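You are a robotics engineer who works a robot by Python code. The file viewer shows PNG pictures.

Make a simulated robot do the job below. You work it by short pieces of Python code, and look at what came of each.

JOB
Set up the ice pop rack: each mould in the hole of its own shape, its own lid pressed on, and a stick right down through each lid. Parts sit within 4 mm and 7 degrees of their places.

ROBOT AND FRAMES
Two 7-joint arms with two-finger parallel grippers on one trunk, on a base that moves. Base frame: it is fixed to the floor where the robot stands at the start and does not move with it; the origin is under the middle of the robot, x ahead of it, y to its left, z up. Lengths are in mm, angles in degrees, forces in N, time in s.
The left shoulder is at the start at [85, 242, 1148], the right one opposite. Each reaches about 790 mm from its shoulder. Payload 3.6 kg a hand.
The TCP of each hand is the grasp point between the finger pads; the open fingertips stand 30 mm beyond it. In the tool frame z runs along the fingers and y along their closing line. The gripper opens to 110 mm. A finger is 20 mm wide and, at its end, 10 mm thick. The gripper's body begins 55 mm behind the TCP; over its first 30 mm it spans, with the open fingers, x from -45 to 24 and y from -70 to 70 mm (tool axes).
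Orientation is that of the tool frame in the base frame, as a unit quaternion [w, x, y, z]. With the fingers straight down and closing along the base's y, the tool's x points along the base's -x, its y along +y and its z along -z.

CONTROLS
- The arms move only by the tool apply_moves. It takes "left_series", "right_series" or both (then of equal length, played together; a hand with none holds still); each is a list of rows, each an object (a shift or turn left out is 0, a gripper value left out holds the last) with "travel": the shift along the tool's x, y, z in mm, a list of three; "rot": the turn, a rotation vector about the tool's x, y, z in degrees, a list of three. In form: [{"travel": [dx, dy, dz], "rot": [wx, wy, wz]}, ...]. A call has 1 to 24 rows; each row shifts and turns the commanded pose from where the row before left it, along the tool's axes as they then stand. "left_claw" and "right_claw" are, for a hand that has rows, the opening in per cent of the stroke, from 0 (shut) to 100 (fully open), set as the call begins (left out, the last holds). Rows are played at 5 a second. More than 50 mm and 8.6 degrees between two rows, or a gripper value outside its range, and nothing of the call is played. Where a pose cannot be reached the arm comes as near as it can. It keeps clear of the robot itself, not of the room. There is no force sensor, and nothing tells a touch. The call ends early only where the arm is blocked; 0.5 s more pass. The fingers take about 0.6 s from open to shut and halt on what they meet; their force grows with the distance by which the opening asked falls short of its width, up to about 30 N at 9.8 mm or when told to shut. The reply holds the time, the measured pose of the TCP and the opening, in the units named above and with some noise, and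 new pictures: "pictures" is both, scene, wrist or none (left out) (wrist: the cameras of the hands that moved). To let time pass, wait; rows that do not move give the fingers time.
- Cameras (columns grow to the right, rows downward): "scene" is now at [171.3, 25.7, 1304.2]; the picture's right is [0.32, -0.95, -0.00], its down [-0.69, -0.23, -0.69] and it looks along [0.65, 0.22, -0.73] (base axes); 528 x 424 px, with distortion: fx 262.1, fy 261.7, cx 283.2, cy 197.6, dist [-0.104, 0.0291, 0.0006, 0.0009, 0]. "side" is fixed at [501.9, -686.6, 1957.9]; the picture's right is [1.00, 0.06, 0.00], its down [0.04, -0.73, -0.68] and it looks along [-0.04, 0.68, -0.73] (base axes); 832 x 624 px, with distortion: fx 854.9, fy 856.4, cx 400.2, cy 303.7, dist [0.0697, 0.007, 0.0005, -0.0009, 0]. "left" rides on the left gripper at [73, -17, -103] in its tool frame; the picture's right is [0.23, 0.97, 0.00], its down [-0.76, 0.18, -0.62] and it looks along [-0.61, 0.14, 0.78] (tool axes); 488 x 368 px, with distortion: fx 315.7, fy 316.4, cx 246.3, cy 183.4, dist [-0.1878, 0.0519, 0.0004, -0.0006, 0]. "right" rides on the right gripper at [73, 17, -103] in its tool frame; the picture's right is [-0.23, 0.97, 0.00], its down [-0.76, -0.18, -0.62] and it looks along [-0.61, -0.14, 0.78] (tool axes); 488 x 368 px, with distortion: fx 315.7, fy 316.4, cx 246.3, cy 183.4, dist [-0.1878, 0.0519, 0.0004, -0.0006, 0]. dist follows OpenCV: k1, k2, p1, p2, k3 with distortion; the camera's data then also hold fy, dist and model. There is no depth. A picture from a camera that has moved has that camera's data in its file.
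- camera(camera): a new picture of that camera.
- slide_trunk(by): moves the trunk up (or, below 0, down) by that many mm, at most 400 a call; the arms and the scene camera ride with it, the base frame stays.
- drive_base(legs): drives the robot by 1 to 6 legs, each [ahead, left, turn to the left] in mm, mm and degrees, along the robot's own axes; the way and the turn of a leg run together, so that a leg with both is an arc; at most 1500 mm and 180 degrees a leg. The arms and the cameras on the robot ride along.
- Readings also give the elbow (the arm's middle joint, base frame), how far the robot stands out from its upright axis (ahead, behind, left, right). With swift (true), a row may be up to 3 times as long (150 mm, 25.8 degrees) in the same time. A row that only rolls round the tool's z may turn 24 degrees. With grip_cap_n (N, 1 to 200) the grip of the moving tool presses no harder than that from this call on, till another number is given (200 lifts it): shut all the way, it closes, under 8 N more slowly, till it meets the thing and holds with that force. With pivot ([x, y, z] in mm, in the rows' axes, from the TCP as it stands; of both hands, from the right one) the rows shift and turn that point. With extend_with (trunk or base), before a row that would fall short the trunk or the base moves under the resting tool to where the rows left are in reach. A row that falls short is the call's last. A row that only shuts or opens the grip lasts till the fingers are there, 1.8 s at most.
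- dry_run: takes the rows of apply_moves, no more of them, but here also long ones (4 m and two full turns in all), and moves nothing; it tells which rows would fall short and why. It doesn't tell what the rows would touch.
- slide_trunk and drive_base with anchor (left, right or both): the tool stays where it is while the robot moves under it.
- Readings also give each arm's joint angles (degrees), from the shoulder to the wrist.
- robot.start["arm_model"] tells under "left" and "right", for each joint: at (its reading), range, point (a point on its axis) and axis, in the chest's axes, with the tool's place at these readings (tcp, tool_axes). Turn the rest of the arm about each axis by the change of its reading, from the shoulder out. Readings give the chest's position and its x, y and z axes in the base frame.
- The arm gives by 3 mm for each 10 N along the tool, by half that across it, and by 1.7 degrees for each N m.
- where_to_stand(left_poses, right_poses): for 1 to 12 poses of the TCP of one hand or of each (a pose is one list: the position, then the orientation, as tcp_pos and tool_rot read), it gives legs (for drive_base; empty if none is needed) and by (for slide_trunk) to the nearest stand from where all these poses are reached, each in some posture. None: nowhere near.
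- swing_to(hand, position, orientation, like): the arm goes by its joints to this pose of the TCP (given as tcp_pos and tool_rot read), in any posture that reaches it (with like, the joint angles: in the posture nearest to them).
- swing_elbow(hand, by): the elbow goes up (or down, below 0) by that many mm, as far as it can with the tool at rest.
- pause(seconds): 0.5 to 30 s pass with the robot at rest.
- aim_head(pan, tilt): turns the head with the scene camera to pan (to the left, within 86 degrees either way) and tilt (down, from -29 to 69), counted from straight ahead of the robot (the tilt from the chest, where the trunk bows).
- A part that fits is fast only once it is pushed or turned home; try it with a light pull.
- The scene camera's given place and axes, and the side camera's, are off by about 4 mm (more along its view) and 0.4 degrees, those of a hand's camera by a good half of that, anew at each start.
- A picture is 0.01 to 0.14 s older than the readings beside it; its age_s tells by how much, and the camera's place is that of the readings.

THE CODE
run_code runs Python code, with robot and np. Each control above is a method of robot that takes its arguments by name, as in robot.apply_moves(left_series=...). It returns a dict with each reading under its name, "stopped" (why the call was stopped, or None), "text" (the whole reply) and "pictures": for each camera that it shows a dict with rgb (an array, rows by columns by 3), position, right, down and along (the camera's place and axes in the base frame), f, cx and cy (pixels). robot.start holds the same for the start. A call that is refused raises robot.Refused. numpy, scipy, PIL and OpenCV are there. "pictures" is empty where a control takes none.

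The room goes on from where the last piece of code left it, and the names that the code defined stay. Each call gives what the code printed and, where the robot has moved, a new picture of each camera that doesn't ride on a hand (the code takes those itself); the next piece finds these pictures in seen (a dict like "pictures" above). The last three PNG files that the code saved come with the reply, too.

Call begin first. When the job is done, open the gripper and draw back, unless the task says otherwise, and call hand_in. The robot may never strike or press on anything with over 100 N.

Request:
begin()

```text
The code runs in /workdir/runs/start0.
time: 0.0
left_tcp_pos: [410.5, 282.4, 1142.8]
left_tool_rot: [0.001, -0.001, 1.0, 0.0]
left_grip_width: 110.2
left_joint angles: [135.9, 59.9, -97.2, 114.0, 163.9, -131.1, 104.0]
left_elbow: [235.5, 494.3, 1253.3]
right_tcp_pos: [334.5, -94.6, 1235.6]
right_tool_rot: [-0.001, 0.001, 1.0, 0.0]
right_grip_width: 110.1
right_joint angles: [139.2, 29.1, -78.9, 107.9, -95.7, 132.6, -140.5]
right_elbow: [306.6, -366.7, 1332.1]
trunk travel left (down, up): [-265.0, 498.0]
robot x, y, heading: [0.9, 1.0, 0.2]
stands out: [465.0, 270.0, 565.0, 432.0]
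chest position: [65.9, 0.0, 1151.2]
chest axes: [[0.9835, 0.0, -0.1812], [0.0, 1.0, -0.0001], [0.1812, 0.0001, 0.9835]]
head pan, tilt: [18.4, 46.5]
at 0 s; pictures: scene, side
```

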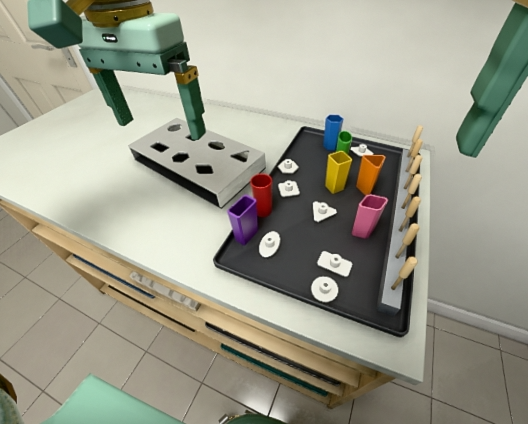

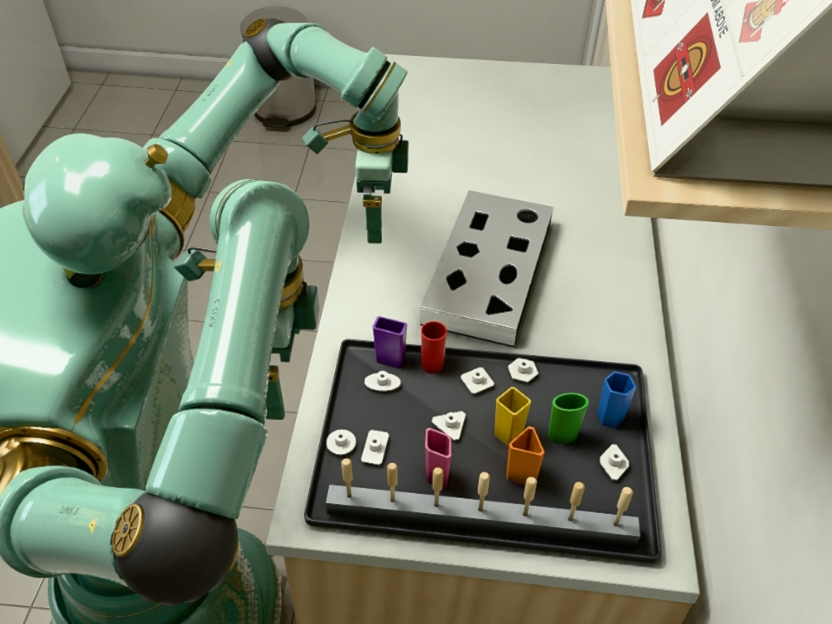

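```python
import json, cv2
from PIL import Image
s=robot.start
for k,v in s.items():
    if k not in('pictures','text'): print(k, v)
for k,p in s['pictures'].items():
    print(k,{a:(b if a!='rgb' else b.shape) for a,b in p.items()})
def save(p,name,scale=2,crop=None):
    im=p['rgb'] if isinstance(p,dict) else p
    if crop: im=im[crop[1]:crop[3],crop[0]:crop[2]]
    im=cv2.resize(im,None,fx=scale,fy=scale,interpolation=cv2.INTER_CUBIC)
    Image.fromarray(im).save(name)
save(s['pictures']['side'],'a.png',3,(290,170,720,600))
save(s['pictures']['side'],'b.png',4,(600,0,832,230))
```

```text
stopped None
time 0.0
left_tcp_pos [410.5, 282.4, 1142.8]
left_tool_rot [0.001, -0.001, 1.0, 0.0]
left_grip_width 110.2
left_joint angles [135.9, 59.9, -97.2, 114.0, 163.9, -131.1, 104.0]
left_elbow [235.5, 494.3, 1253.3]
right_tcp_pos [334.5, -94.6, 1235.6]
right_tool_rot [-0.001, 0.001, 1.0, 0.0]
right_grip_width 110.1
right_joint angles [139.2, 29.1, -78.9, 107.9, -95.7, 132.6, -140.5]
right_elbow [306.6, -366.7, 1332.1]
trunk travel left (down, up) [-265.0, 498.0]
robot x, y, heading [0.9, 1.0, 0.2]
stands out [465.0, 270.0, 565.0, 432.0]
chest position [65.9, 0.0, 1151.2]
chest axes [[0.9835, 0.0, -0.1812], [0.0, 1.0, -0.0001], [0.1812, 0.0001, 0.9835]]
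head pan, tilt [18.4, 46.5]
arm_model {'left': {'at': [135.91, 59.93, -97.21, 114.01, 163.86, -131.14, 104.04], 'range': [[-66.0, 170.0], [-23.0, 147.0], [-147.0, 147.0], [2.0, 144.0], [-164.0, 164.0], [-164.0, 164.0], [-172.0, 172.0]], 'point': [[19.4, 173.6, 0.2], [19.4, 241.6, 0.2], [52.0, 322.6, 33.9], [148.1, 497.1, 128.0], [210.4, 440.0, 175.0], [305.5, 282.1, 241.0], [315.5, 282.1, 186.9]], 'axis': [[0.0, -1.0, -0.0001], [-0.7185, -0.0001, 0.6955], [-0.3484, -0.8654, -0.3601], [0.6373, 0.0629, -0.768], [-0.486, 0.8062, -0.3373], [-0.9172, 0.2093, 0.3391], [-0.1817, 0.0003, 0.9834]], 'slides': [False, False, False, False, False, False, False], 'tcp': [340.1, 282.0, 54.2], 'tool_axes': [[-0.9834, -0.001, -0.1817], [-0.001, 1.0, -0.0005], [0.1817, -0.0003, -0.9834]]}, 'right': {'at': [139.18, 29.06, -78.94, 107.92, -95.74, 132.63, -140.53], 'range': [[-66.0, 170.0], [-23.0, 147.0], [-147.0, 147.0], [2.0, 144.0], [-164.0, 164.0], [-164.0, 164.0], [-172.0, 172.0]], 'point': [[19.4, -173.8, 0.2], [19.4, -241.8, 0.2], [72.8, -287.3, 62.1], [202.4, -368.4, 220.8], [218.1, -285.1, 267.4], [214.7, -96.0, 318.2], [224.6, -96.0, 264.1]], 'axis': [[0.0, -1.0, -0.0001], [0.7571, 0.0001, -0.6533], [0.5711, -0.4857, 0.6618], [-0.8039, -0.1677, 0.5706], [-0.0175, 0.9657, 0.2591], [-0.4514, 0.6684, -0.5912], [0.1807, 0.0003, -0.9835]], 'slides': [False, False, False, False, False, False, False], 'tcp': [249.0, -95.9, 131.3], 'tool_axes': [[-0.9835, -0.0005, -0.1807], [-0.0006, 1.0, 0.0002], [0.1807, 0.0003, -0.9835]]}}
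scene {'position': array([ 171.3,   25.7, 1304.2]), 'right': array([ 3.155e-01, -9.489e-01, -1.000e-04]), 'down': array([-0.6885, -0.2288, -0.6882]), 'along': array([ 0.653 ,  0.2172, -0.7255]), 'f': 262.1, 'cx': 283.2, 'cy': 197.6, 'fy': 261.7, 'dist': array([-0.104 ,  0.0291,  0.0006,  0.0009,  0.    ]), 'model': 'radial', 'age_s': 0.024, 'rgb': (424, 528, 3)}
right {'position': array([ 262.8,  -78.1, 1337.4]), 'right': array([2.262e-01, 9.741e-01, 6.000e-04]), 'down': array([ 0.762 , -0.1774,  0.6227]), 'along': array([ 0.6067, -0.1405, -0.7824]), 'f': 315.7, 'cx': 246.3, 'cy': 183.4, 'fy': 316.4, 'dist': array([-0.1878,  0.0519,  0.0004, -0.0006,  0.    ]), 'model': 'radial', 'age_s': 0.039, 'rgb': (368, 488, 3)}
left {'position': array([ 337.9,  264.5, 1245.4]), 'right': array([-0.229 ,  0.9734, -0.0013]), 'down': array([0.7612, 0.1799, 0.623 ]), 'along': array([ 0.6067,  0.1417, -0.7822]), 'f': 315.7, 'cx': 246.3, 'cy': 183.4, 'fy': 316.4, 'dist': array([-0.1878,  0.0519,  0.0004, -0.0006,  0.    ]), 'model': 'radial', 'age_s': 0.023, 'rgb': (368, 488, 3)}
side {'position': array([ 501.9, -686.6, 1957.9]), 'right': array([0.9985, 0.0556, 0.    ]), 'down': array([ 0.0405, -0.7284, -0.6839]), 'along': array([-0.038 ,  0.6829, -0.7295]), 'f': 854.9, 'cx': 400.2, 'cy': 303.7, 'fy': 856.4, 'dist': array([ 0.0697,  0.007 ,  0.0005, -0.0009,  0.    ]), 'model': 'radial', 'age_s': 0.093, 'rgb': (624, 832, 3)}
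at 0 s; pictures: a.png, b.png
```

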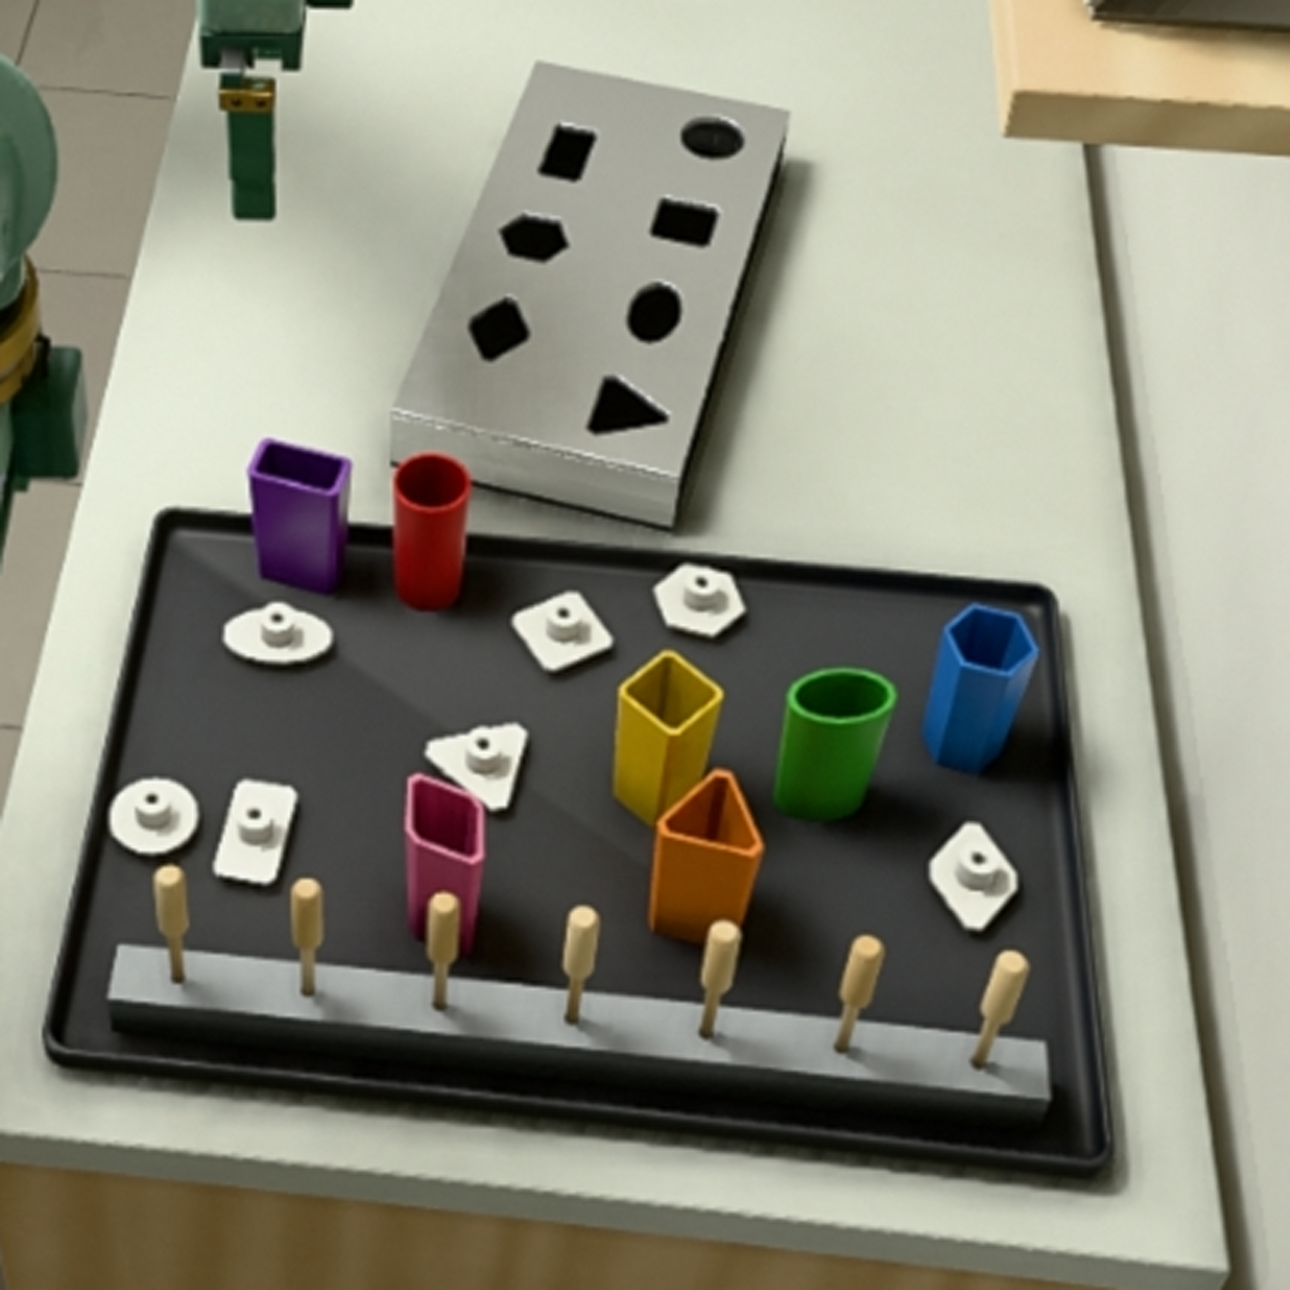

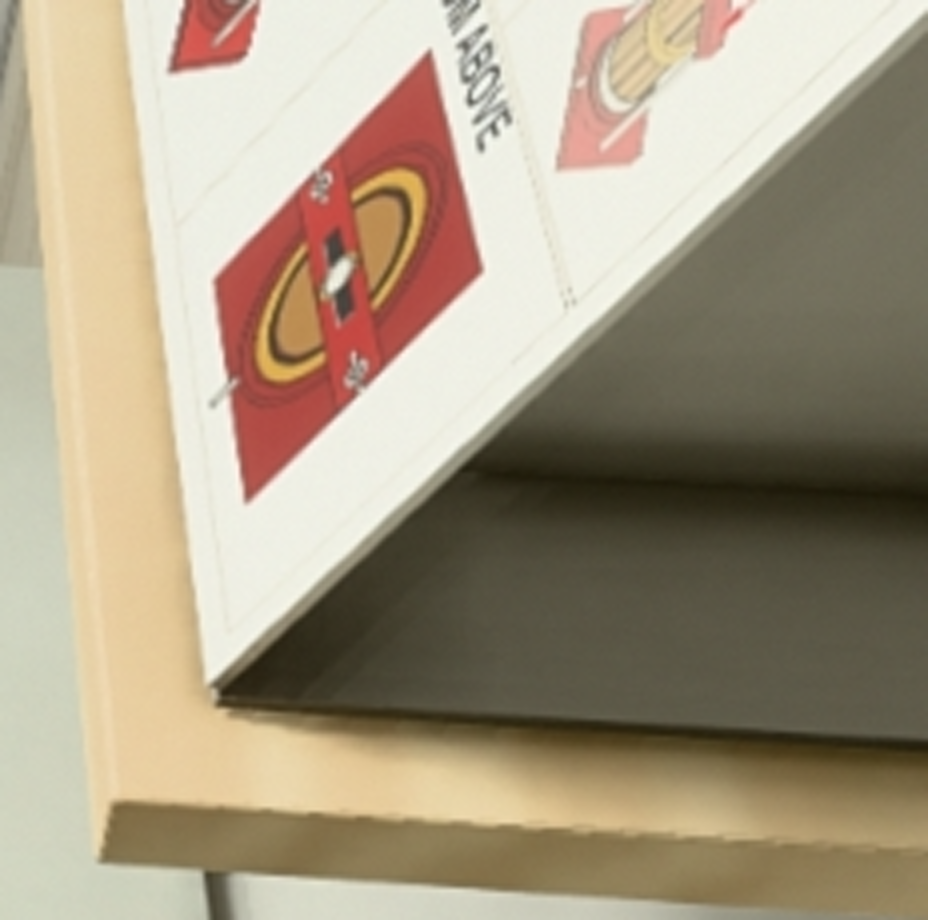

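```python
from scipy.spatial.transform import Rotation as Rot
def K(p): return np.array([[p['f'],0,p['cx']],[0,p['fy'],p['cy']],[0,0,1.]])
def Rc(p):
    M=np.array([p['right'],p['down'],p['along']],float).T
    u,_,vt=np.linalg.svd(M); return u@vt
def ray(p,uv):
    uv=np.array(uv,float).reshape(-1,1,2)
    n=cv2.undistortPointsIter(uv,K(p),np.array(p['dist'],float),None,None,(3,50,1e-9)).reshape(-1,2)
    d=np.c_[n,np.ones(len(n))]@Rc(p).T
    return d/np.linalg.norm(d,axis=1,keepdims=True)
def onz(p,uv,z):
    d=ray(p,uv); o=np.array(p['position'],float)
    t=(z-o[2])/d[:,2]
    r=o+d*t[:,None]
    return r[0] if np.ndim(uv)==1 else r
def proj(p,X):
    X1=np.array(X,float).reshape(-1,3)
    c=(X1-np.array(p['position']))@Rc(p)
    x=c[:,0]/c[:,2]; y=c[:,1]/c[:,2]; k1,k2,p1,p2,k3=p['dist']
    r2=x*x+y*y; g=1+k1*r2+k2*r2*r2+k3*r2**3
    xd=x*g+2*p1*x*y+p2*(r2+2*x*x); yd=y*g+p1*(r2+2*y*y)+2*p2*x*y
    r=np.c_[p['f']*xd+p['cx'],p['fy']*yd+p['cy']]
    return r[0] if np.ndim(X)==1 else r
def tri(obs):
    A=np.zeros((3,3));b=np.zeros(3)
    for p,uv in obs:
        d=ray(p,uv)[0]; M=np.eye(3)-np.outer(d,d); A+=M; b+=M@np.array(p['position'])
    X=np.linalg.solve(A,b)
    return X,[np.round(proj(p,X)-np.array(uv),1).tolist() for p,uv in obs]
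P0=s['pictures']
save(P0['left'],'a.png',2);save(P0['right'],'b.png',2);save(P0['scene'],'c.png',3,(110,90,450,350))
np.set_printoptions(precision=1,suppress=True)
```

```text
at 0 s; pictures: a.png, b.png, c.png
```

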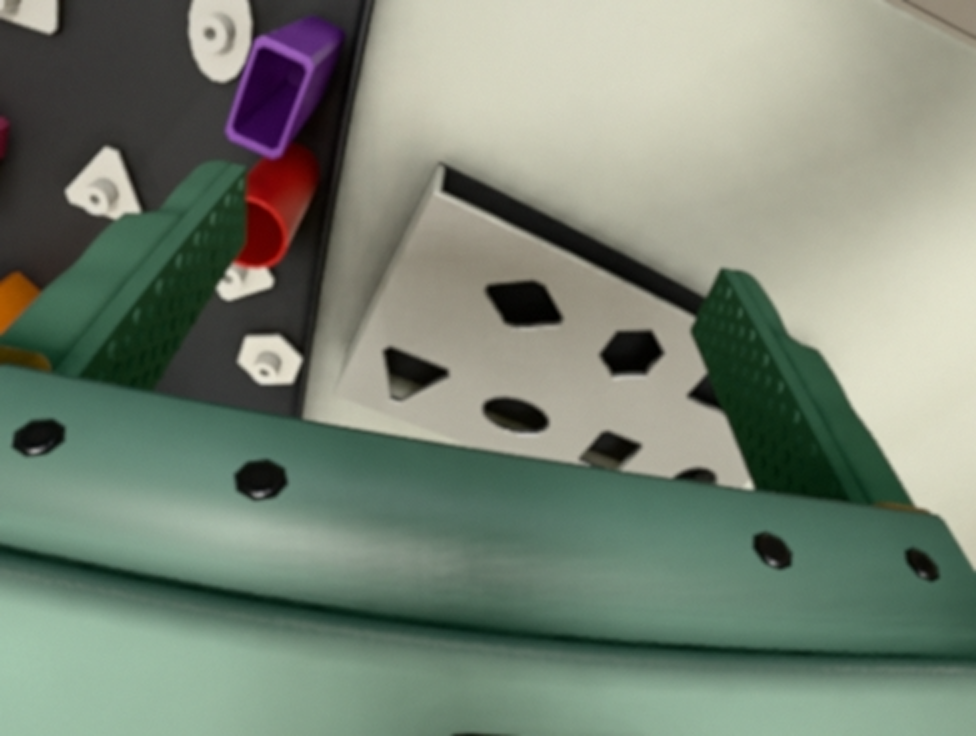

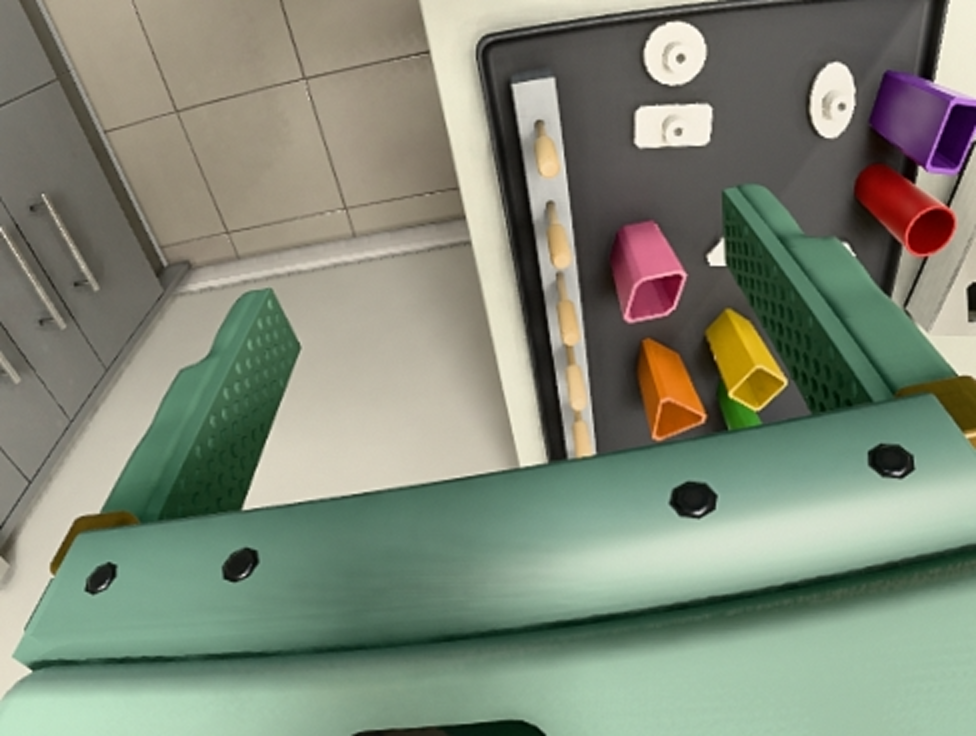

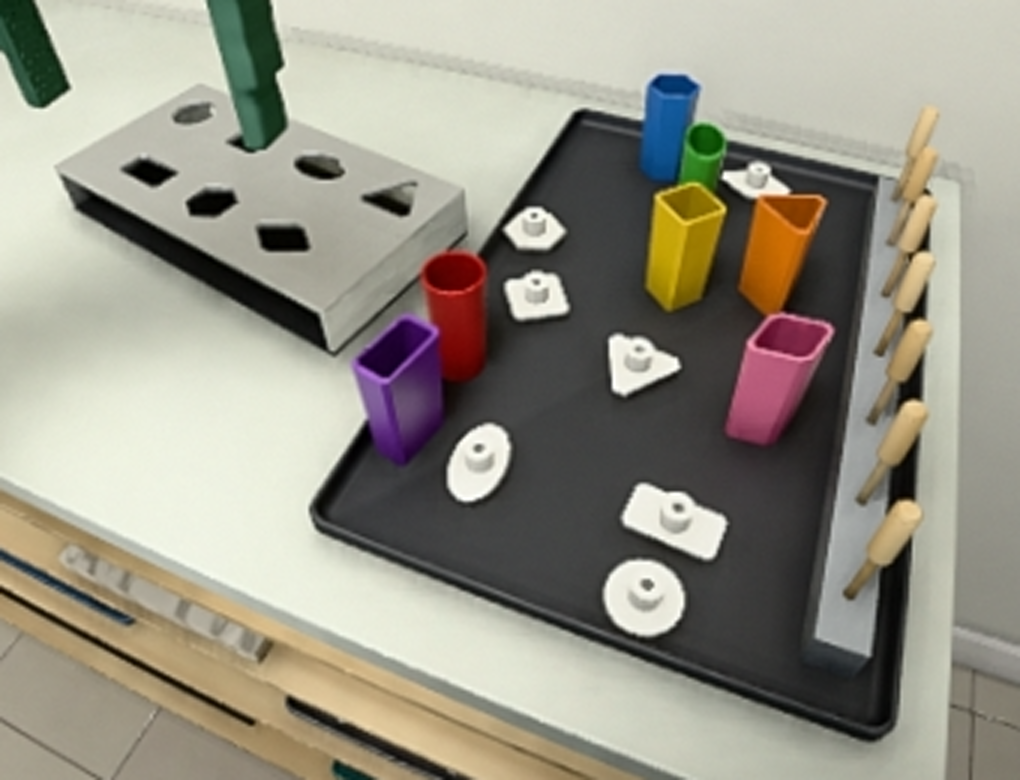

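```python
def cv(U,V,x0,y0,sc): return ((U+.5)/sc-.5+x0,(V+.5)/sc-.5+y0)
sd=lambda U,V:(P0['side'],cv(U,V,290,170,3))
sc=lambda U,V:(P0['scene'],cv(U,V,110,90,3))
le=lambda U,V:(P0['left'],cv(U,V,0,0,2))
ri=lambda U,V:(P0['right'],cv(U,V,0,0,2))
pts={
'rack near-right top':[sd(392,410),sc(322,312),le(441,193)],
'rack far-right top':[sd(678,477),sc(466,190)],
'rack near-left top':[sd(537,62),sc(57,167)],
'rack far-left top':[sd(789,112),sc(200,84)],
'rack near-right bot':[sd(392,464),sc(333,351),le(441,164)],
'purple top':[sd(300,465),sc(397,346),le(270,95)],
'red top':[sd(432,480),sc(455,271),ri(930,230)],
'yellow top':[sd(670,692),sc(689,203),ri(758,388)],
'orange top':[sd(712,825),sc(795,208),ri(676,420)],
'pink top':[sd(445,818),sc(790,336),ri(654,297)],
'green top':[sd(841,694),sc(704,140)],
'blue top':[sd(989,638),sc(673,86)],
'lid oval':[sd(277,617),sc(478,449),le(210,33),ri(841,106)],
'lid round':[sd(151,799),sc(647,585),ri(680,58)],
'lid rect':[sd(253,814),sc(678,507),ri(678,131)],
'lid tri':[sd(483,744),sc(639,350),le(96,198)],
'lid sq':[sd(563,613),sc(536,280)],
'lid hex':[sd(702,583),sc(534,214),le(265,371)],
'lid dia':[sd(978,859),sc(758,170)],
'stick0 top':[sd(169,875),sc(908,511),ri(548,168)],
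'stick0 base':[sd(178,980),sc(850,596),ri(539,124)],
'stick6 top':[sd(1012,960),sc(929,113)],
'tray near right':[sd(47,1052),sc(888,735),ri(480,38)],
'tray near left':[sd(160,510),sc(310,512)],
'counter near right':[sd(-60,1128),sc(945,880)],
'h dia':[sd(499,328),sc(283,238),le(524,304)],
'h hex':[sd(534,237),sc(211,202),le(632,352)],
'h rect':[sd(567,152),sc(149,172)],
'h circ':[sd(712,137),sc(194,113)],
'h sq':[sd(684,222),le(610,450)],
'h oval':[sd(654,312),sc(320,167),le(516,414)],
'h tri':[sd(620,408),sc(398,199),le(411,373)],
}
for k,v in pts.items():
    X,e=tri(v); print(k,X,e)
```

```text
rack near-right top [478.4 269.3 928.4] [[-2.1, 1.6], [-0.2, -0.3], [0.8, 3.4]]
rack far-right top [635.2 227.3 930.2] [[-0.5, 1.8], [-0.7, -1.0]]
rack near-left top [560.8 574.5 928.4] [[0.0, 0.4], [-0.3, -0.2]]
rack far-left top [714.7 533.1 929.5] [[0.0, 0.5], [-0.3, -0.2]]
rack near-right bot [478.4 267.1 888.2] [[-2.5, 0.9], [0.5, 0.1], [1.2, 3.8]]
purple top [431.7 187.2 972.2] [[-3.4, 1.6], [-0.4, -0.2], [0.8, 6.5]]
red top [502.8 182.  969.2] [[-1.5, 2.5], [-1.3, -0.1], [0.9, 2.5]]
yellow top [619.7  55.1 969.4] [[-1.6, 2.0], [-1.6, -0.5], [-0.5, 1.7]]
orange top [637.  -15.6 969.6] [[-1.1, 0.0], [-2.0, -0.2], [-2.3, 1.3]]
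pink top [513.9 -22.8 970.8] [[-2.1, 2.0], [-1.9, -1.4], [-0.8, 1.3]]
green top [701.   56.3 972.3] [[-0.9, 2.1], [-0.8, -1.2]]
blue top [774.7  94.  972. ] [[-0.8, 2.3], [-0.8, -1.2]]
lid oval [422.4 136.2 909.8] [[-3.5, 2.1], [0.1, -1.4], [1.4, 3.5], [0.6, -0.0]]
lid round [371.   22.6 907.7] [[-2.1, 2.0], [-1.2, -2.8], [-0.3, -0.4]]
lid rect [421.5  16.2 908.8] [[-2.1, 1.8], [-1.4, -2.0], [-0.5, 0.5]]
lid tri [530.7  62.2 909.3] [[-3.2, 2.3], [-0.5, -0.9], [0.9, 3.3]]
lid sq [574.8 149.4 909. ] [[-0.6, 1.4], [-0.6, -0.9]]
lid hex [644.9 172.  909.1] [[-2.3, 2.0], [-0.0, 0.2], [1.1, 3.5]]
lid dia [770.2   9.8 909.4] [[-1.1, 2.4], [-0.8, -1.2]]
stick0 top [ 393.6  -78.9 1001.2] [[-2.9, 1.8], [-2.8, -3.3], [-1.6, 0.5]]
stick0 base [393.9 -79.4 915.4] [[-2.8, 1.6], [-2.6, -3.6], [-1.9, -0.2]]
stick6 top [ 753.9 -101.8 1001.1] [[-1.8, 3.5], [-1.2, -1.8]]
tray near right [ 334.8 -106.9  895.9] [[-3.5, 1.0], [-3.5, -4.1], [-2.7, 0.7]]
tray near left [356.5 220.3 894.6] [[-0.7, 1.2], [-0.6, -1.1]]
counter near right [ 285.7 -141.5  881.6] [[-6.8, 2.7], [-2.9, -7.7]]
h dia [535.8 331.8 930.9] [[-2.2, 2.2], [0.2, -0.2], [1.8, 3.7]]
h hex [555.8 408.9 930. ] [[-1.9, 1.9], [0.4, 0.4], [1.8, 4.0]]
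h rect [579.  490.2 928.1] [[0.0, 0.6], [-0.4, -0.3]]
h circ [666.5 505.7 930.6] [[0.0, 0.7], [-0.4, -0.3]]
h sq [644.5 426.7 928.1] [[-1.4, 2.6], [1.7, 3.1]]
h oval [624.  349.6 930.3] [[-1.8, 2.3], [0.0, 0.1], [1.5, 3.5]]
h tri [603.4 272.2 931.5] [[-1.6, 2.8], [-1.0, -0.2], [0.2, 3.3]]
at 0 s; pictures: none, as the robot has not moved
```

```python
r=robot.aim_head(pan=0,tilt=-5); Pup=r['pictures']['scene']; save(Pup,'a.png',2)
print(r['text'])
r=robot.aim_head(pan=0,tilt=69); Pdn=r['pictures']['scene']; save(Pdn,'b.png',2)
r=robot.aim_head(pan=18,tilt=46)
```

```text
time: 1.6
left_tcp_pos: [410.9, 282.4, 1142.9]
left_tool_rot: [0.001, -0.001, 1.0, 0.0]
left_grip_width: 110.2
left_joint angles: [135.9, 59.9, -97.2, 113.9, 163.9, -131.2, 104.0]
left_elbow: [234.9, 494.4, 1250.5]
right_tcp_pos: [334.3, -94.8, 1235.2]
right_tool_rot: [-0.001, 0.001, 1.0, 0.0]
right_grip_width: 110.1
right_joint angles: [139.1, 29.1, -78.9, 108.0, -95.7, 132.6, -140.4]
right_elbow: [306.6, -366.7, 1332.1]
trunk travel left (down, up): [-265.0, 498.0]
robot x, y, heading: [0.9, 1.0, 0.2]
stands out: [466.0, 270.0, 565.0, 432.0]
chest position: [65.9, 0.0, 1151.2]
chest axes: [[0.9835, 0.0, -0.1812], [0.0, 1.0, -0.0001], [0.1812, 0.0001, 0.9835]]
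head pan, tilt: [0.0, -5.0]
at 5 s; pictures: scene, side, a.png, b.png
```

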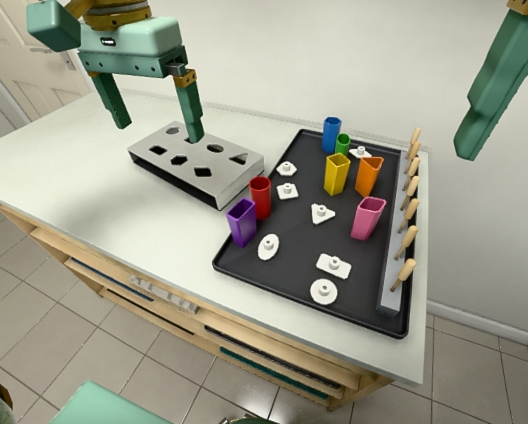

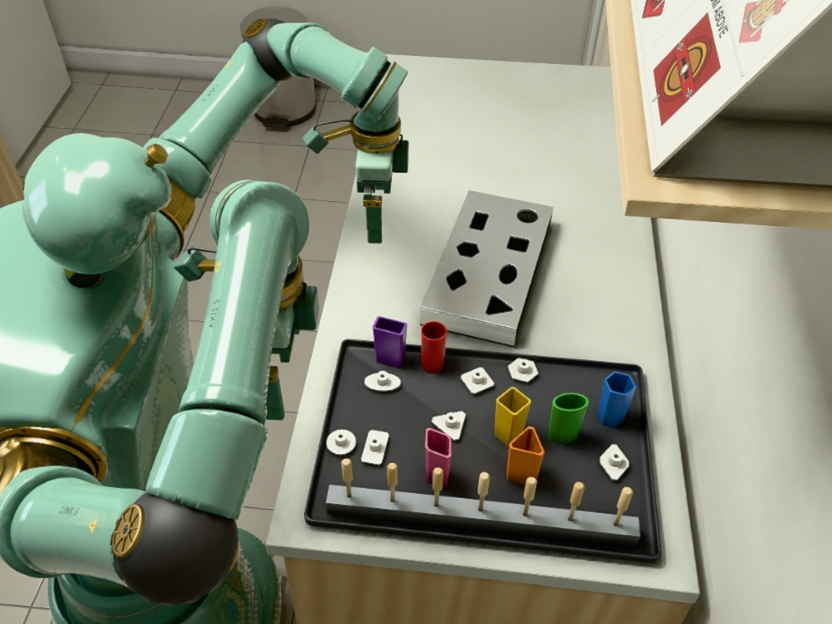

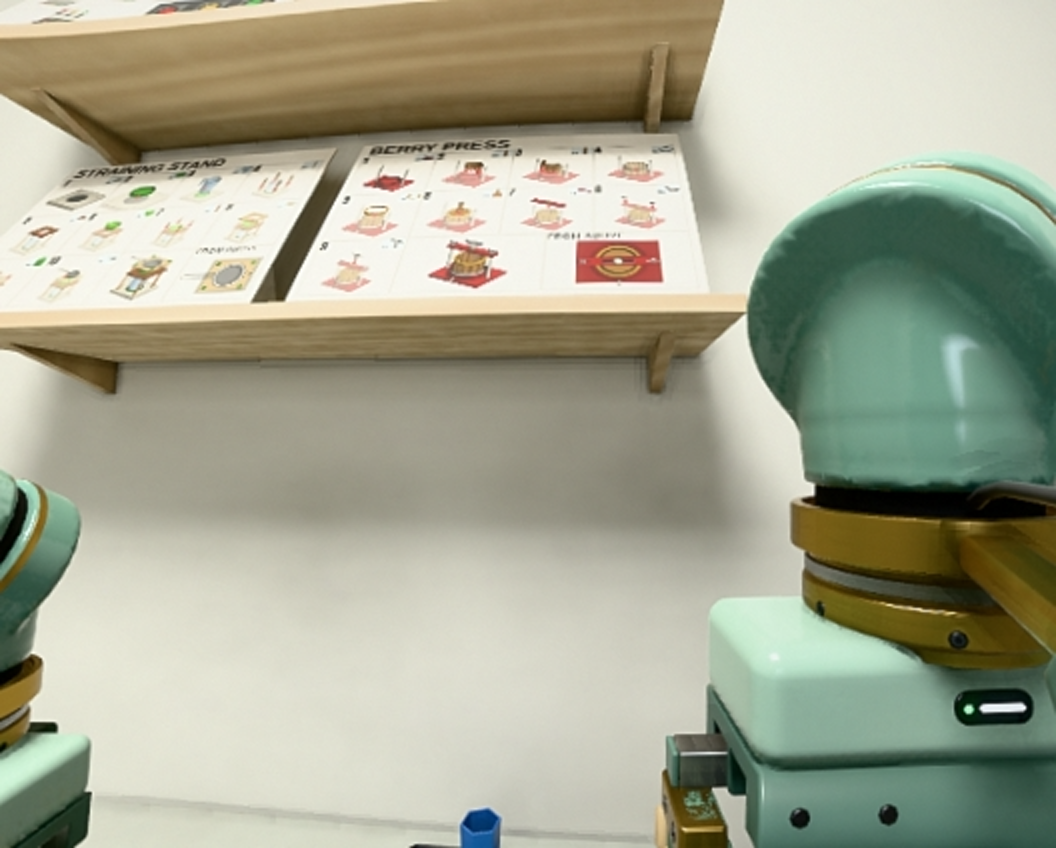

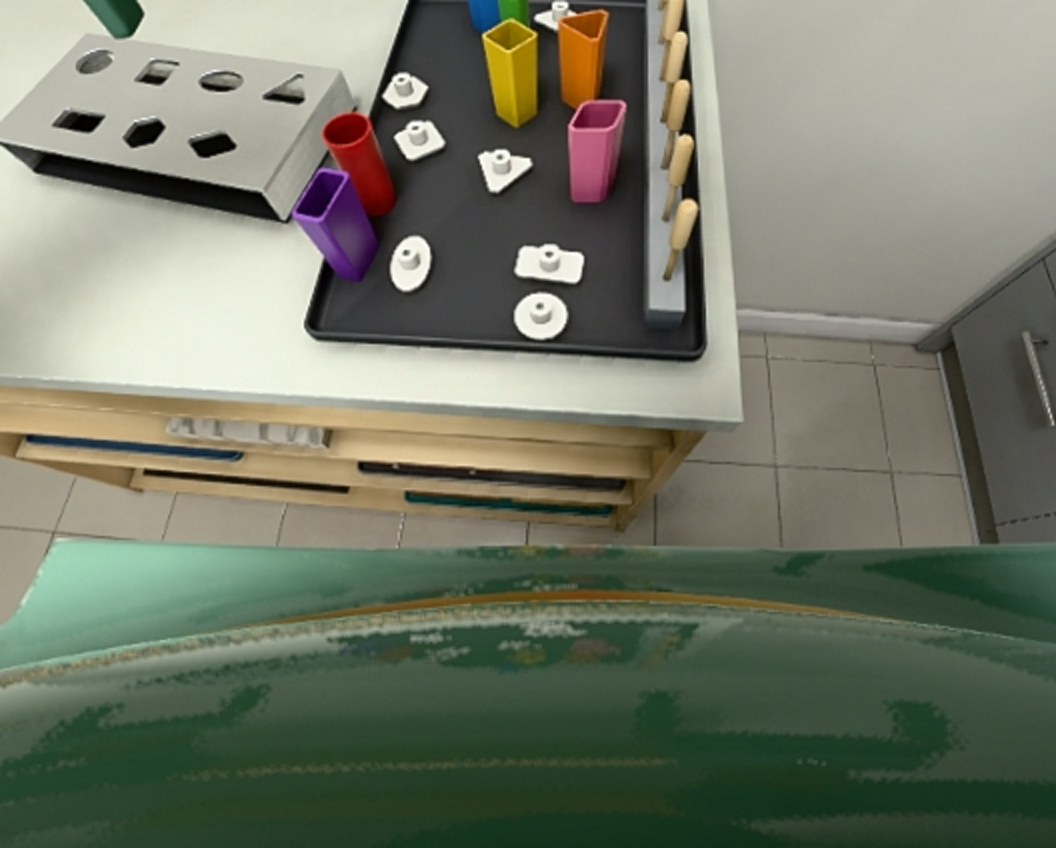

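```python
r=robot.aim_head(pan=25,tilt=-29); Pup2=r['pictures']['scene']; save(Pup2,'a.png',2.5)
r=robot.aim_head(pan=18,tilt=46)
print(tri([(Pup,cv(750,296,0,0,2)),(P0['side'],cv(113,802,600,0,4))]))
def Rdown(yaw,tilt=0):
    # yaw 0: tool x -> -X, y -> +Y, z -> -Z ; yaw about base z
    R0=np.array([[-1,0,0],[0,1,0],[0,0,-1.]])
    return Rot.from_euler('z',yaw,degrees=True).as_matrix()@R0@Rot.from_euler('y',tilt,degrees=True).as_matrix()
def q_of(R):
    q=Rot.from_matrix(R).as_quat(); return [float(q[3]),float(q[0]),float(q[1]),float(q[2])]
def R_of(q): return Rot.from_quat([q[1],q[2],q[3],q[0]]).as_matrix()
def pose(p,yaw=0,tilt=0): return [float(x) for x in p]+q_of(Rdown(yaw,tilt))
L=[[754,-102,990],[394,-79,990],[770,10,925],[775,94,970],[371,22,925],[666,506,970],[579,490,1100],[666,506,1100],[754,-102,1080]]
for hand in('left','right'):
    r=robot.where_to_stand(**{hand+'_poses':[pose(p) for p in L]}); print(hand,r['text'])
for p in L:
    r=robot.where_to_stand(left_poses=[pose(p)]); print('L',p,r['text'].replace('\n',' '))
    r=robot.where_to_stand(right_poses=[pose(p)]); print('R',p,r['text'].replace('\n',' '))
```

```text
(array([ 649.6, -166.2, 1522.9]), [[-1.7, -1.9], [-0.5, 6.1]])
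left legs: [[75.0, 150.0, 0.0], [0.0, 0.0, -90.0]]
by: 200.0
right legs: [[75.0, 75.0, 0.0], [0.0, 0.0, 90.0]]
by: 200.0
L [754, -102, 990] legs: [[225.0, -450.0, 0.0]] by: 0.0
R [754, -102, 990] legs: [[75.0, 150.0, 0.0], [0.0, 0.0, 30.0]] by: 0.0
L [394, -79, 990] legs: [] by: 0.0
R [394, -79, 990] legs: [] by: 0.0
L [770, 10, 925] legs: [[300.0, -450.0, 0.0]] by: 0.0
R [770, 10, 925] legs: [[75.0, 150.0, 0.0], [0.0, 0.0, 30.0]] by: 0.0
L [775, 94, 970] legs: [[375.0, -450.0, 0.0]] by: 0.0
R [775, 94, 970] legs: [[75.0, 225.0, 0.0], [0.0, 0.0, 30.0]] by: 0.0
L [371, 22, 925] legs: [] by: 0.0
R [371, 22, 925] legs: [] by: 0.0
L [666, 506, 970] legs: [[75.0, 150.0, 0.0], [0.0, 0.0, -15.0]] by: 0.0
R [666, 506, 970] legs: [[75.0, 450.0, 0.0], [0.0, 0.0, 30.0]] by: 0.0
L [579, 490, 1100] legs: [[75.0, 75.0, 0.0]] by: 0.0
R [579, 490, 1100] legs: [[75.0, 450.0, 0.0], [0.0, 0.0, 15.0]] by: 0.0
L [666, 506, 1100] legs: [[75.0, 225.0, 0.0], [0.0, 0.0, -15.0]] by: 0.0
R [666, 506, 1100] legs: [[75.0, 450.0, 0.0], [0.0, 0.0, 30.0]] by: 0.0
L [754, -102, 1080] legs: [[225.0, -450.0, 0.0]] by: 0.0
R [754, -102, 1080] legs: [[75.0, 150.0, 0.0], [0.0, 0.0, 30.0]] by: 0.0
at 8 s; pictures: scene, side, a.png
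```

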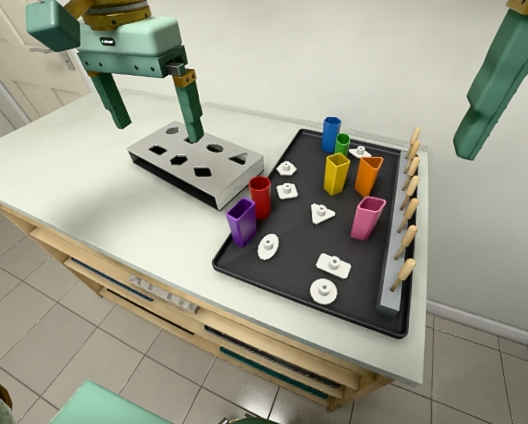

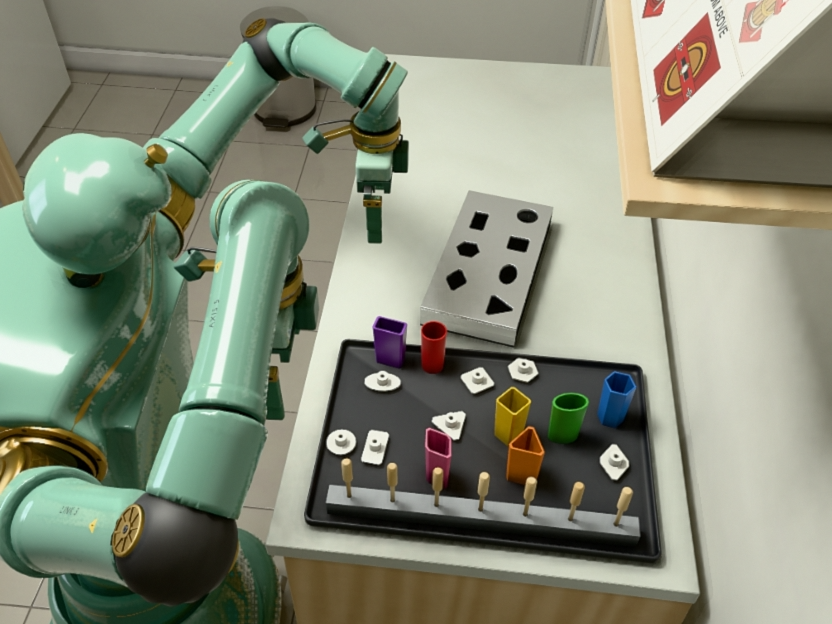

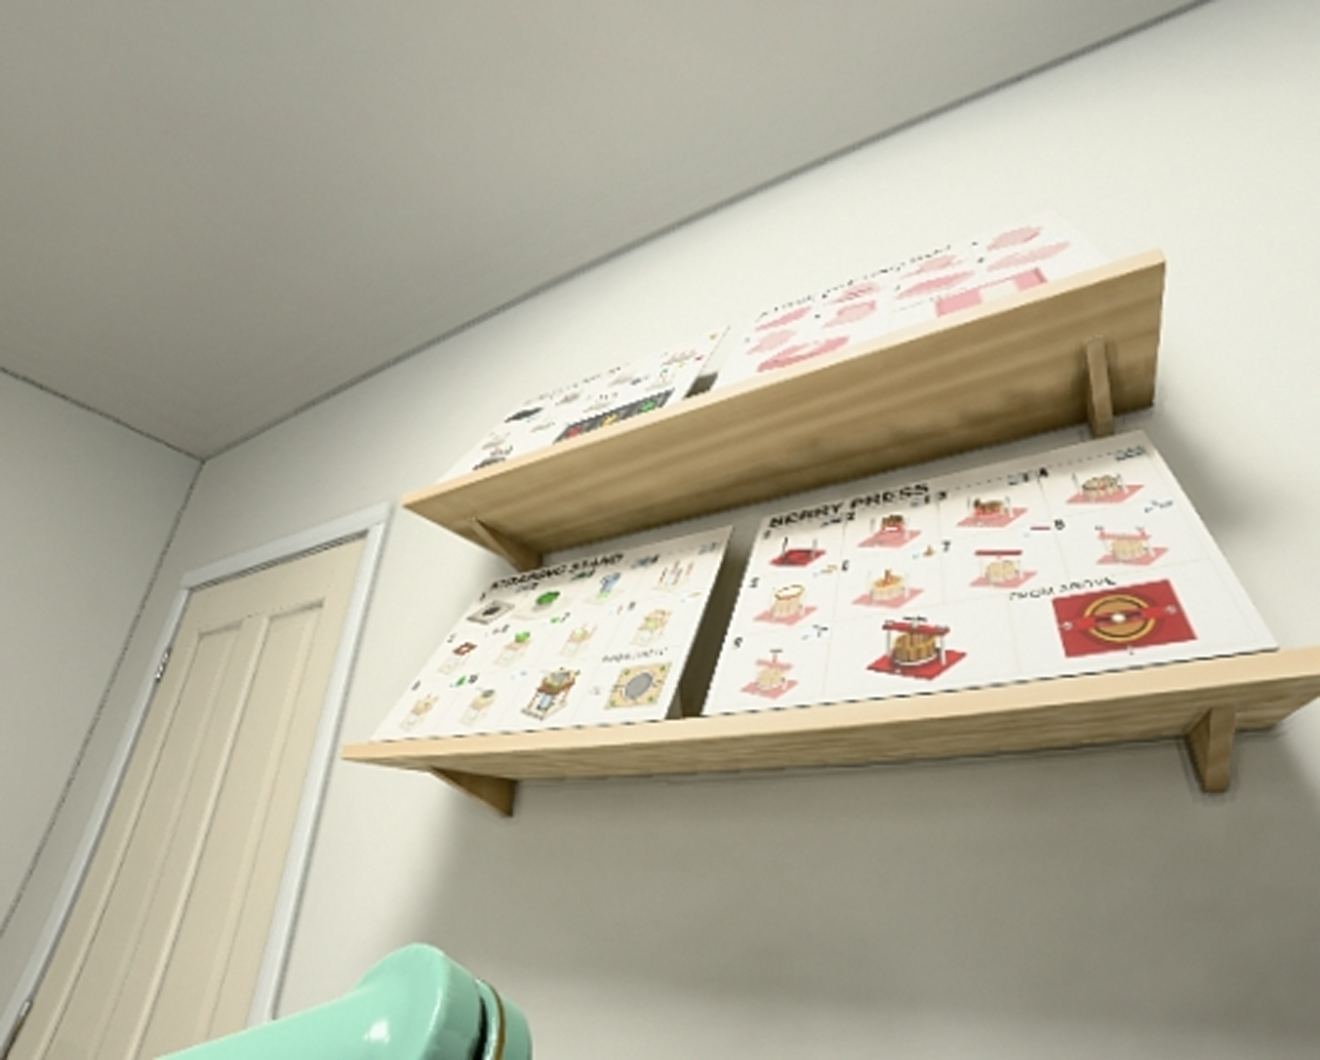

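```python
import time
ST={'r':robot.start}
def upd(r):
    ST['r']=r
    if r.get('stopped'): print('STOPPED:',r['stopped'])
    return r
def cur(hand='right',r=None):
    r=r or ST['r']; return np.array(r[hand+'_tcp_pos'],float),R_of(r[hand+'_tool_rot'])
def brief(r=None):
    r=r or ST['r']
    for k in ['time','right_tcp_pos','right_tool_rot','right_grip_width','right_joint angles','right_elbow','left_tcp_pos','left_elbow','chest position','chest axes','robot x, y, heading','stands out','trunk travel left (down, up)']:
        if k in r: print(k,r[k])
r=upd(robot.slide_trunk(by=100)); brief()
r=robot.camera(camera='right'); print(r.keys()); print(r['text'])
```

```text
time 10.2
right_tcp_pos [336.1, -95.7, 1334.5]
right_tool_rot [0.001, 0.0, 1.0, 0.001]
right_grip_width 110.1
right_joint angles [137.7, 28.6, -86.9, 103.1, -93.9, 128.4, -145.6]
right_elbow [265.4, -365.5, 1441.8]
left_tcp_pos [410.7, 282.3, 1241.2]
left_elbow [207.8, 479.6, 1375.7]
chest position [35.9, -0.1, 1251.3]
chest axes [[0.9953, 0.0, -0.0973], [0.0, 1.0, -0.0002], [0.0973, 0.0002, 0.9953]]
robot x, y, heading [0.9, 1.0, 0.2]
stands out [463.0, 270.0, 556.0, 425.0]
trunk travel left (down, up) [-365.0, 398.0]
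dict_keys(['stopped', 'text', 'taken', 'pictures'])
taken
at 10 s; pictures: scene, side
```

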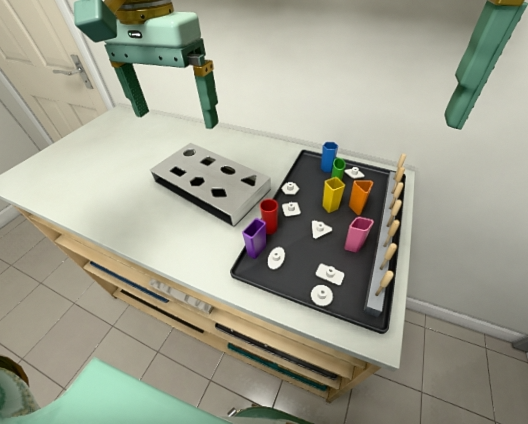

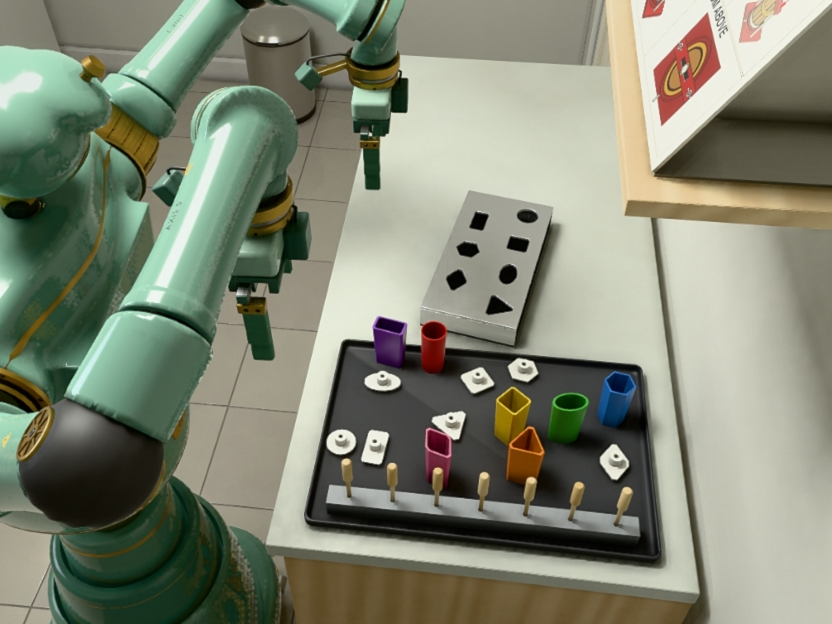

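```python
AM=robot.start['arm_model']
def fk_chest(hand,q):
    m=AM[hand]; R=np.eye(3); t=np.zeros(3); pts=[];axs=[]
    for i in range(7):
        a=np.array(m['axis'][i]);a=a/np.linalg.norm(a); p=np.array(m['point'][i])
        pts.append(R@p+t); axs.append(R@a)
        th=np.radians(q[i]-m['at'][i]); Kx=np.array([[0,-a[2],a[1]],[a[2],0,-a[0]],[-a[1],a[0],0]])
        Ri=np.eye(3)+np.sin(th)*Kx+(1-np.cos(th))*Kx@Kx
        t=R@(p-Ri@p)+t; R=R@Ri
    return R@np.array(m['tcp'])+t, R@np.array(m['tool_axes']).T, np.array(pts), np.array(axs)
def chest(r=None):
    r=r or ST['r']; return np.array(r['chest position']),np.array(r['chest axes']).T
def fk(hand,q,ch=None):
    c,C=ch or chest(); p,R,pts,axs=fk_chest(hand,q); return c+C@p,C@R,pts@C.T+c,axs@C.T
for h in('left','right'):
    p,R,pts,_=fk(h,ST['r'][h+'_joint angles']); print(p,ST['r'][h+'_tcp_pos'],pts[3],ST['r'][h+'_elbow']); print(pts)
def ik(hand,p,R,q0,ch=None,it=60):
    q=np.array(q0,float); rg=np.array(AM[hand]['range'])
    for k in range(it):
        pp,RR,pts,axs=fk(hand,q,ch)
        e=np.r_[(p-pp)/200,Rot.from_matrix(R@RR.T).as_rotvec()]
        if np.linalg.norm(e)<1e-3: return q,True
        J=np.r_[np.cross(axs,pp-pts).T/200,axs.T]
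        dq=J.T@np.linalg.solve(J@J.T+0.003*np.eye(6),e)
        dq=np.degrees(dq); dq*=min(1,20/np.abs(dq).max())
        q=np.clip(q+dq,rg[:,0]+3,rg[:,1]-3)
    return q,False
for h in('left','right'):
    print(h); 
    p,R,pts,axs=fk_chest(h,[0]*7); print(p,R,pts,axs)
```

```text
[ 410.   282.3 1243. ] [410.7, 282.3, 1241.2] [ 208.9  483.4 1376.3] [207.8, 479.6, 1375.7]
[[  55.2  173.5 1249.6]
 [  55.2  241.5 1249.6]
 [  94.4  318.7 1285.1]
 [ 208.9  483.4 1376.3]
 [ 285.8  431.4 1403.3]
 [ 409.1  282.2 1433. ]
 [ 409.4  282.3 1378. ]]
[ 335.4  -95.9 1335.8] [336.1, -95.7, 1334.5] [ 267.6 -365.7 1444. ] [265.4, -365.5, 1441.8]
[[  55.2 -173.9 1249.6]
 [  55.2 -241.9 1249.7]
 [ 116.1 -286.7 1304.8]
 [ 267.6 -365.7 1444. ]
 [ 303.1 -284.7 1483.2]
 [ 335.   -96.3 1525.9]
 [ 335.1  -96.2 1470.9]]
left
[  19.6  241.6 -789.7] [[-1. -0.  0.]
 [ 0.  1.  0.]
 [-0.  0. -1.]] [[  19.4  173.6    0.2]
 [  19.4  241.6    0.2]
 [  19.4  241.6  -93.4]
 [  48.7  241.7 -311.8]
 [  19.5  241.7 -403.9]
 [  19.5  241.7 -599.7]
 [  19.5  241.7 -654.7]] [[ 0.  -1.  -0. ]
 [ 1.  -0.   0. ]
 [-0.  -0.   1. ]
 [ 0.  -1.  -0. ]
 [-0.  -0.   1. ]
 [-0.  -0.9  0.5]
 [-0.  -0.   1. ]]
right
[  19.8 -241.5 -789.9] [[-1. -0.  0.]
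 [ 0.  1.  0.]
 [-0.  0. -1.]] [[  19.4 -173.8    0.2]
 [  19.4 -241.8    0.2]
 [  19.5 -241.8  -93.4]
 [  48.7 -241.8 -311.8]
 [  19.6 -241.8 -404. ]
 [  19.7 -241.6 -599.9]
 [  19.7 -241.6 -654.9]] [[ 0.  -1.  -0. ]
 [-1.   0.  -0. ]
 [ 0.   0.  -1. ]
 [ 0.  -1.  -0. ]
 [ 0.   0.  -1. ]
 [ 0.  -0.9 -0.5]
 [ 0.   0.  -1. ]]
at 10 s; pictures: none, as the robot has not moved
```

```python
def rect(p,z,x0,x1,y0,y1,s=3,grid=50,interp=cv2.INTER_CUBIC):
    # image: columns = +x, rows = -y  (view from above)
    xs=x0+(np.arange(int((x1-x0)*s))+.5)/s; ys=y1-(np.arange(int((y1-y0)*s))+.5)/s
    X,Y=np.meshgrid(xs,ys); uv=proj(p,np.c_[X.ravel(),Y.ravel(),np.full(X.size,z)]).astype(np.float32)
    im=cv2.remap(p['rgb'],uv[:,0].reshape(X.shape),uv[:,1].reshape(X.shape),interp)
    if grid:
        for x in np.arange(np.ceil(x0/grid)*grid,x1,grid):
            u=int((x-x0)*s); cv2.line(im,(u,0),(u,10),(255,0,0),1); cv2.putText(im,str(int(x)),(u+2,20),0,.4,(255,0,0),1)
        for y in np.arange(np.ceil(y0/grid)*grid,y1,grid):
            v=int((y1-y)*s); cv2.line(im,(0,v),(10,v),(255,0,0),1); cv2.putText(im,str(int(y)),(12,v+4),0,.4,(255,0,0),1)
    return im
def sv(im,n): Image.fromarray(im).save(n)
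S=P0['side']
sv(rect(S,929,460,730,210,590,3),'a.png')
sv(rect(S,971,380,830,-70,230,2.5),'b.png')
sv(rect(S,897,330,830,-70,230,2.5),'c.png')
```

```text
at 10 s; pictures: a.png, b.png, c.png
```

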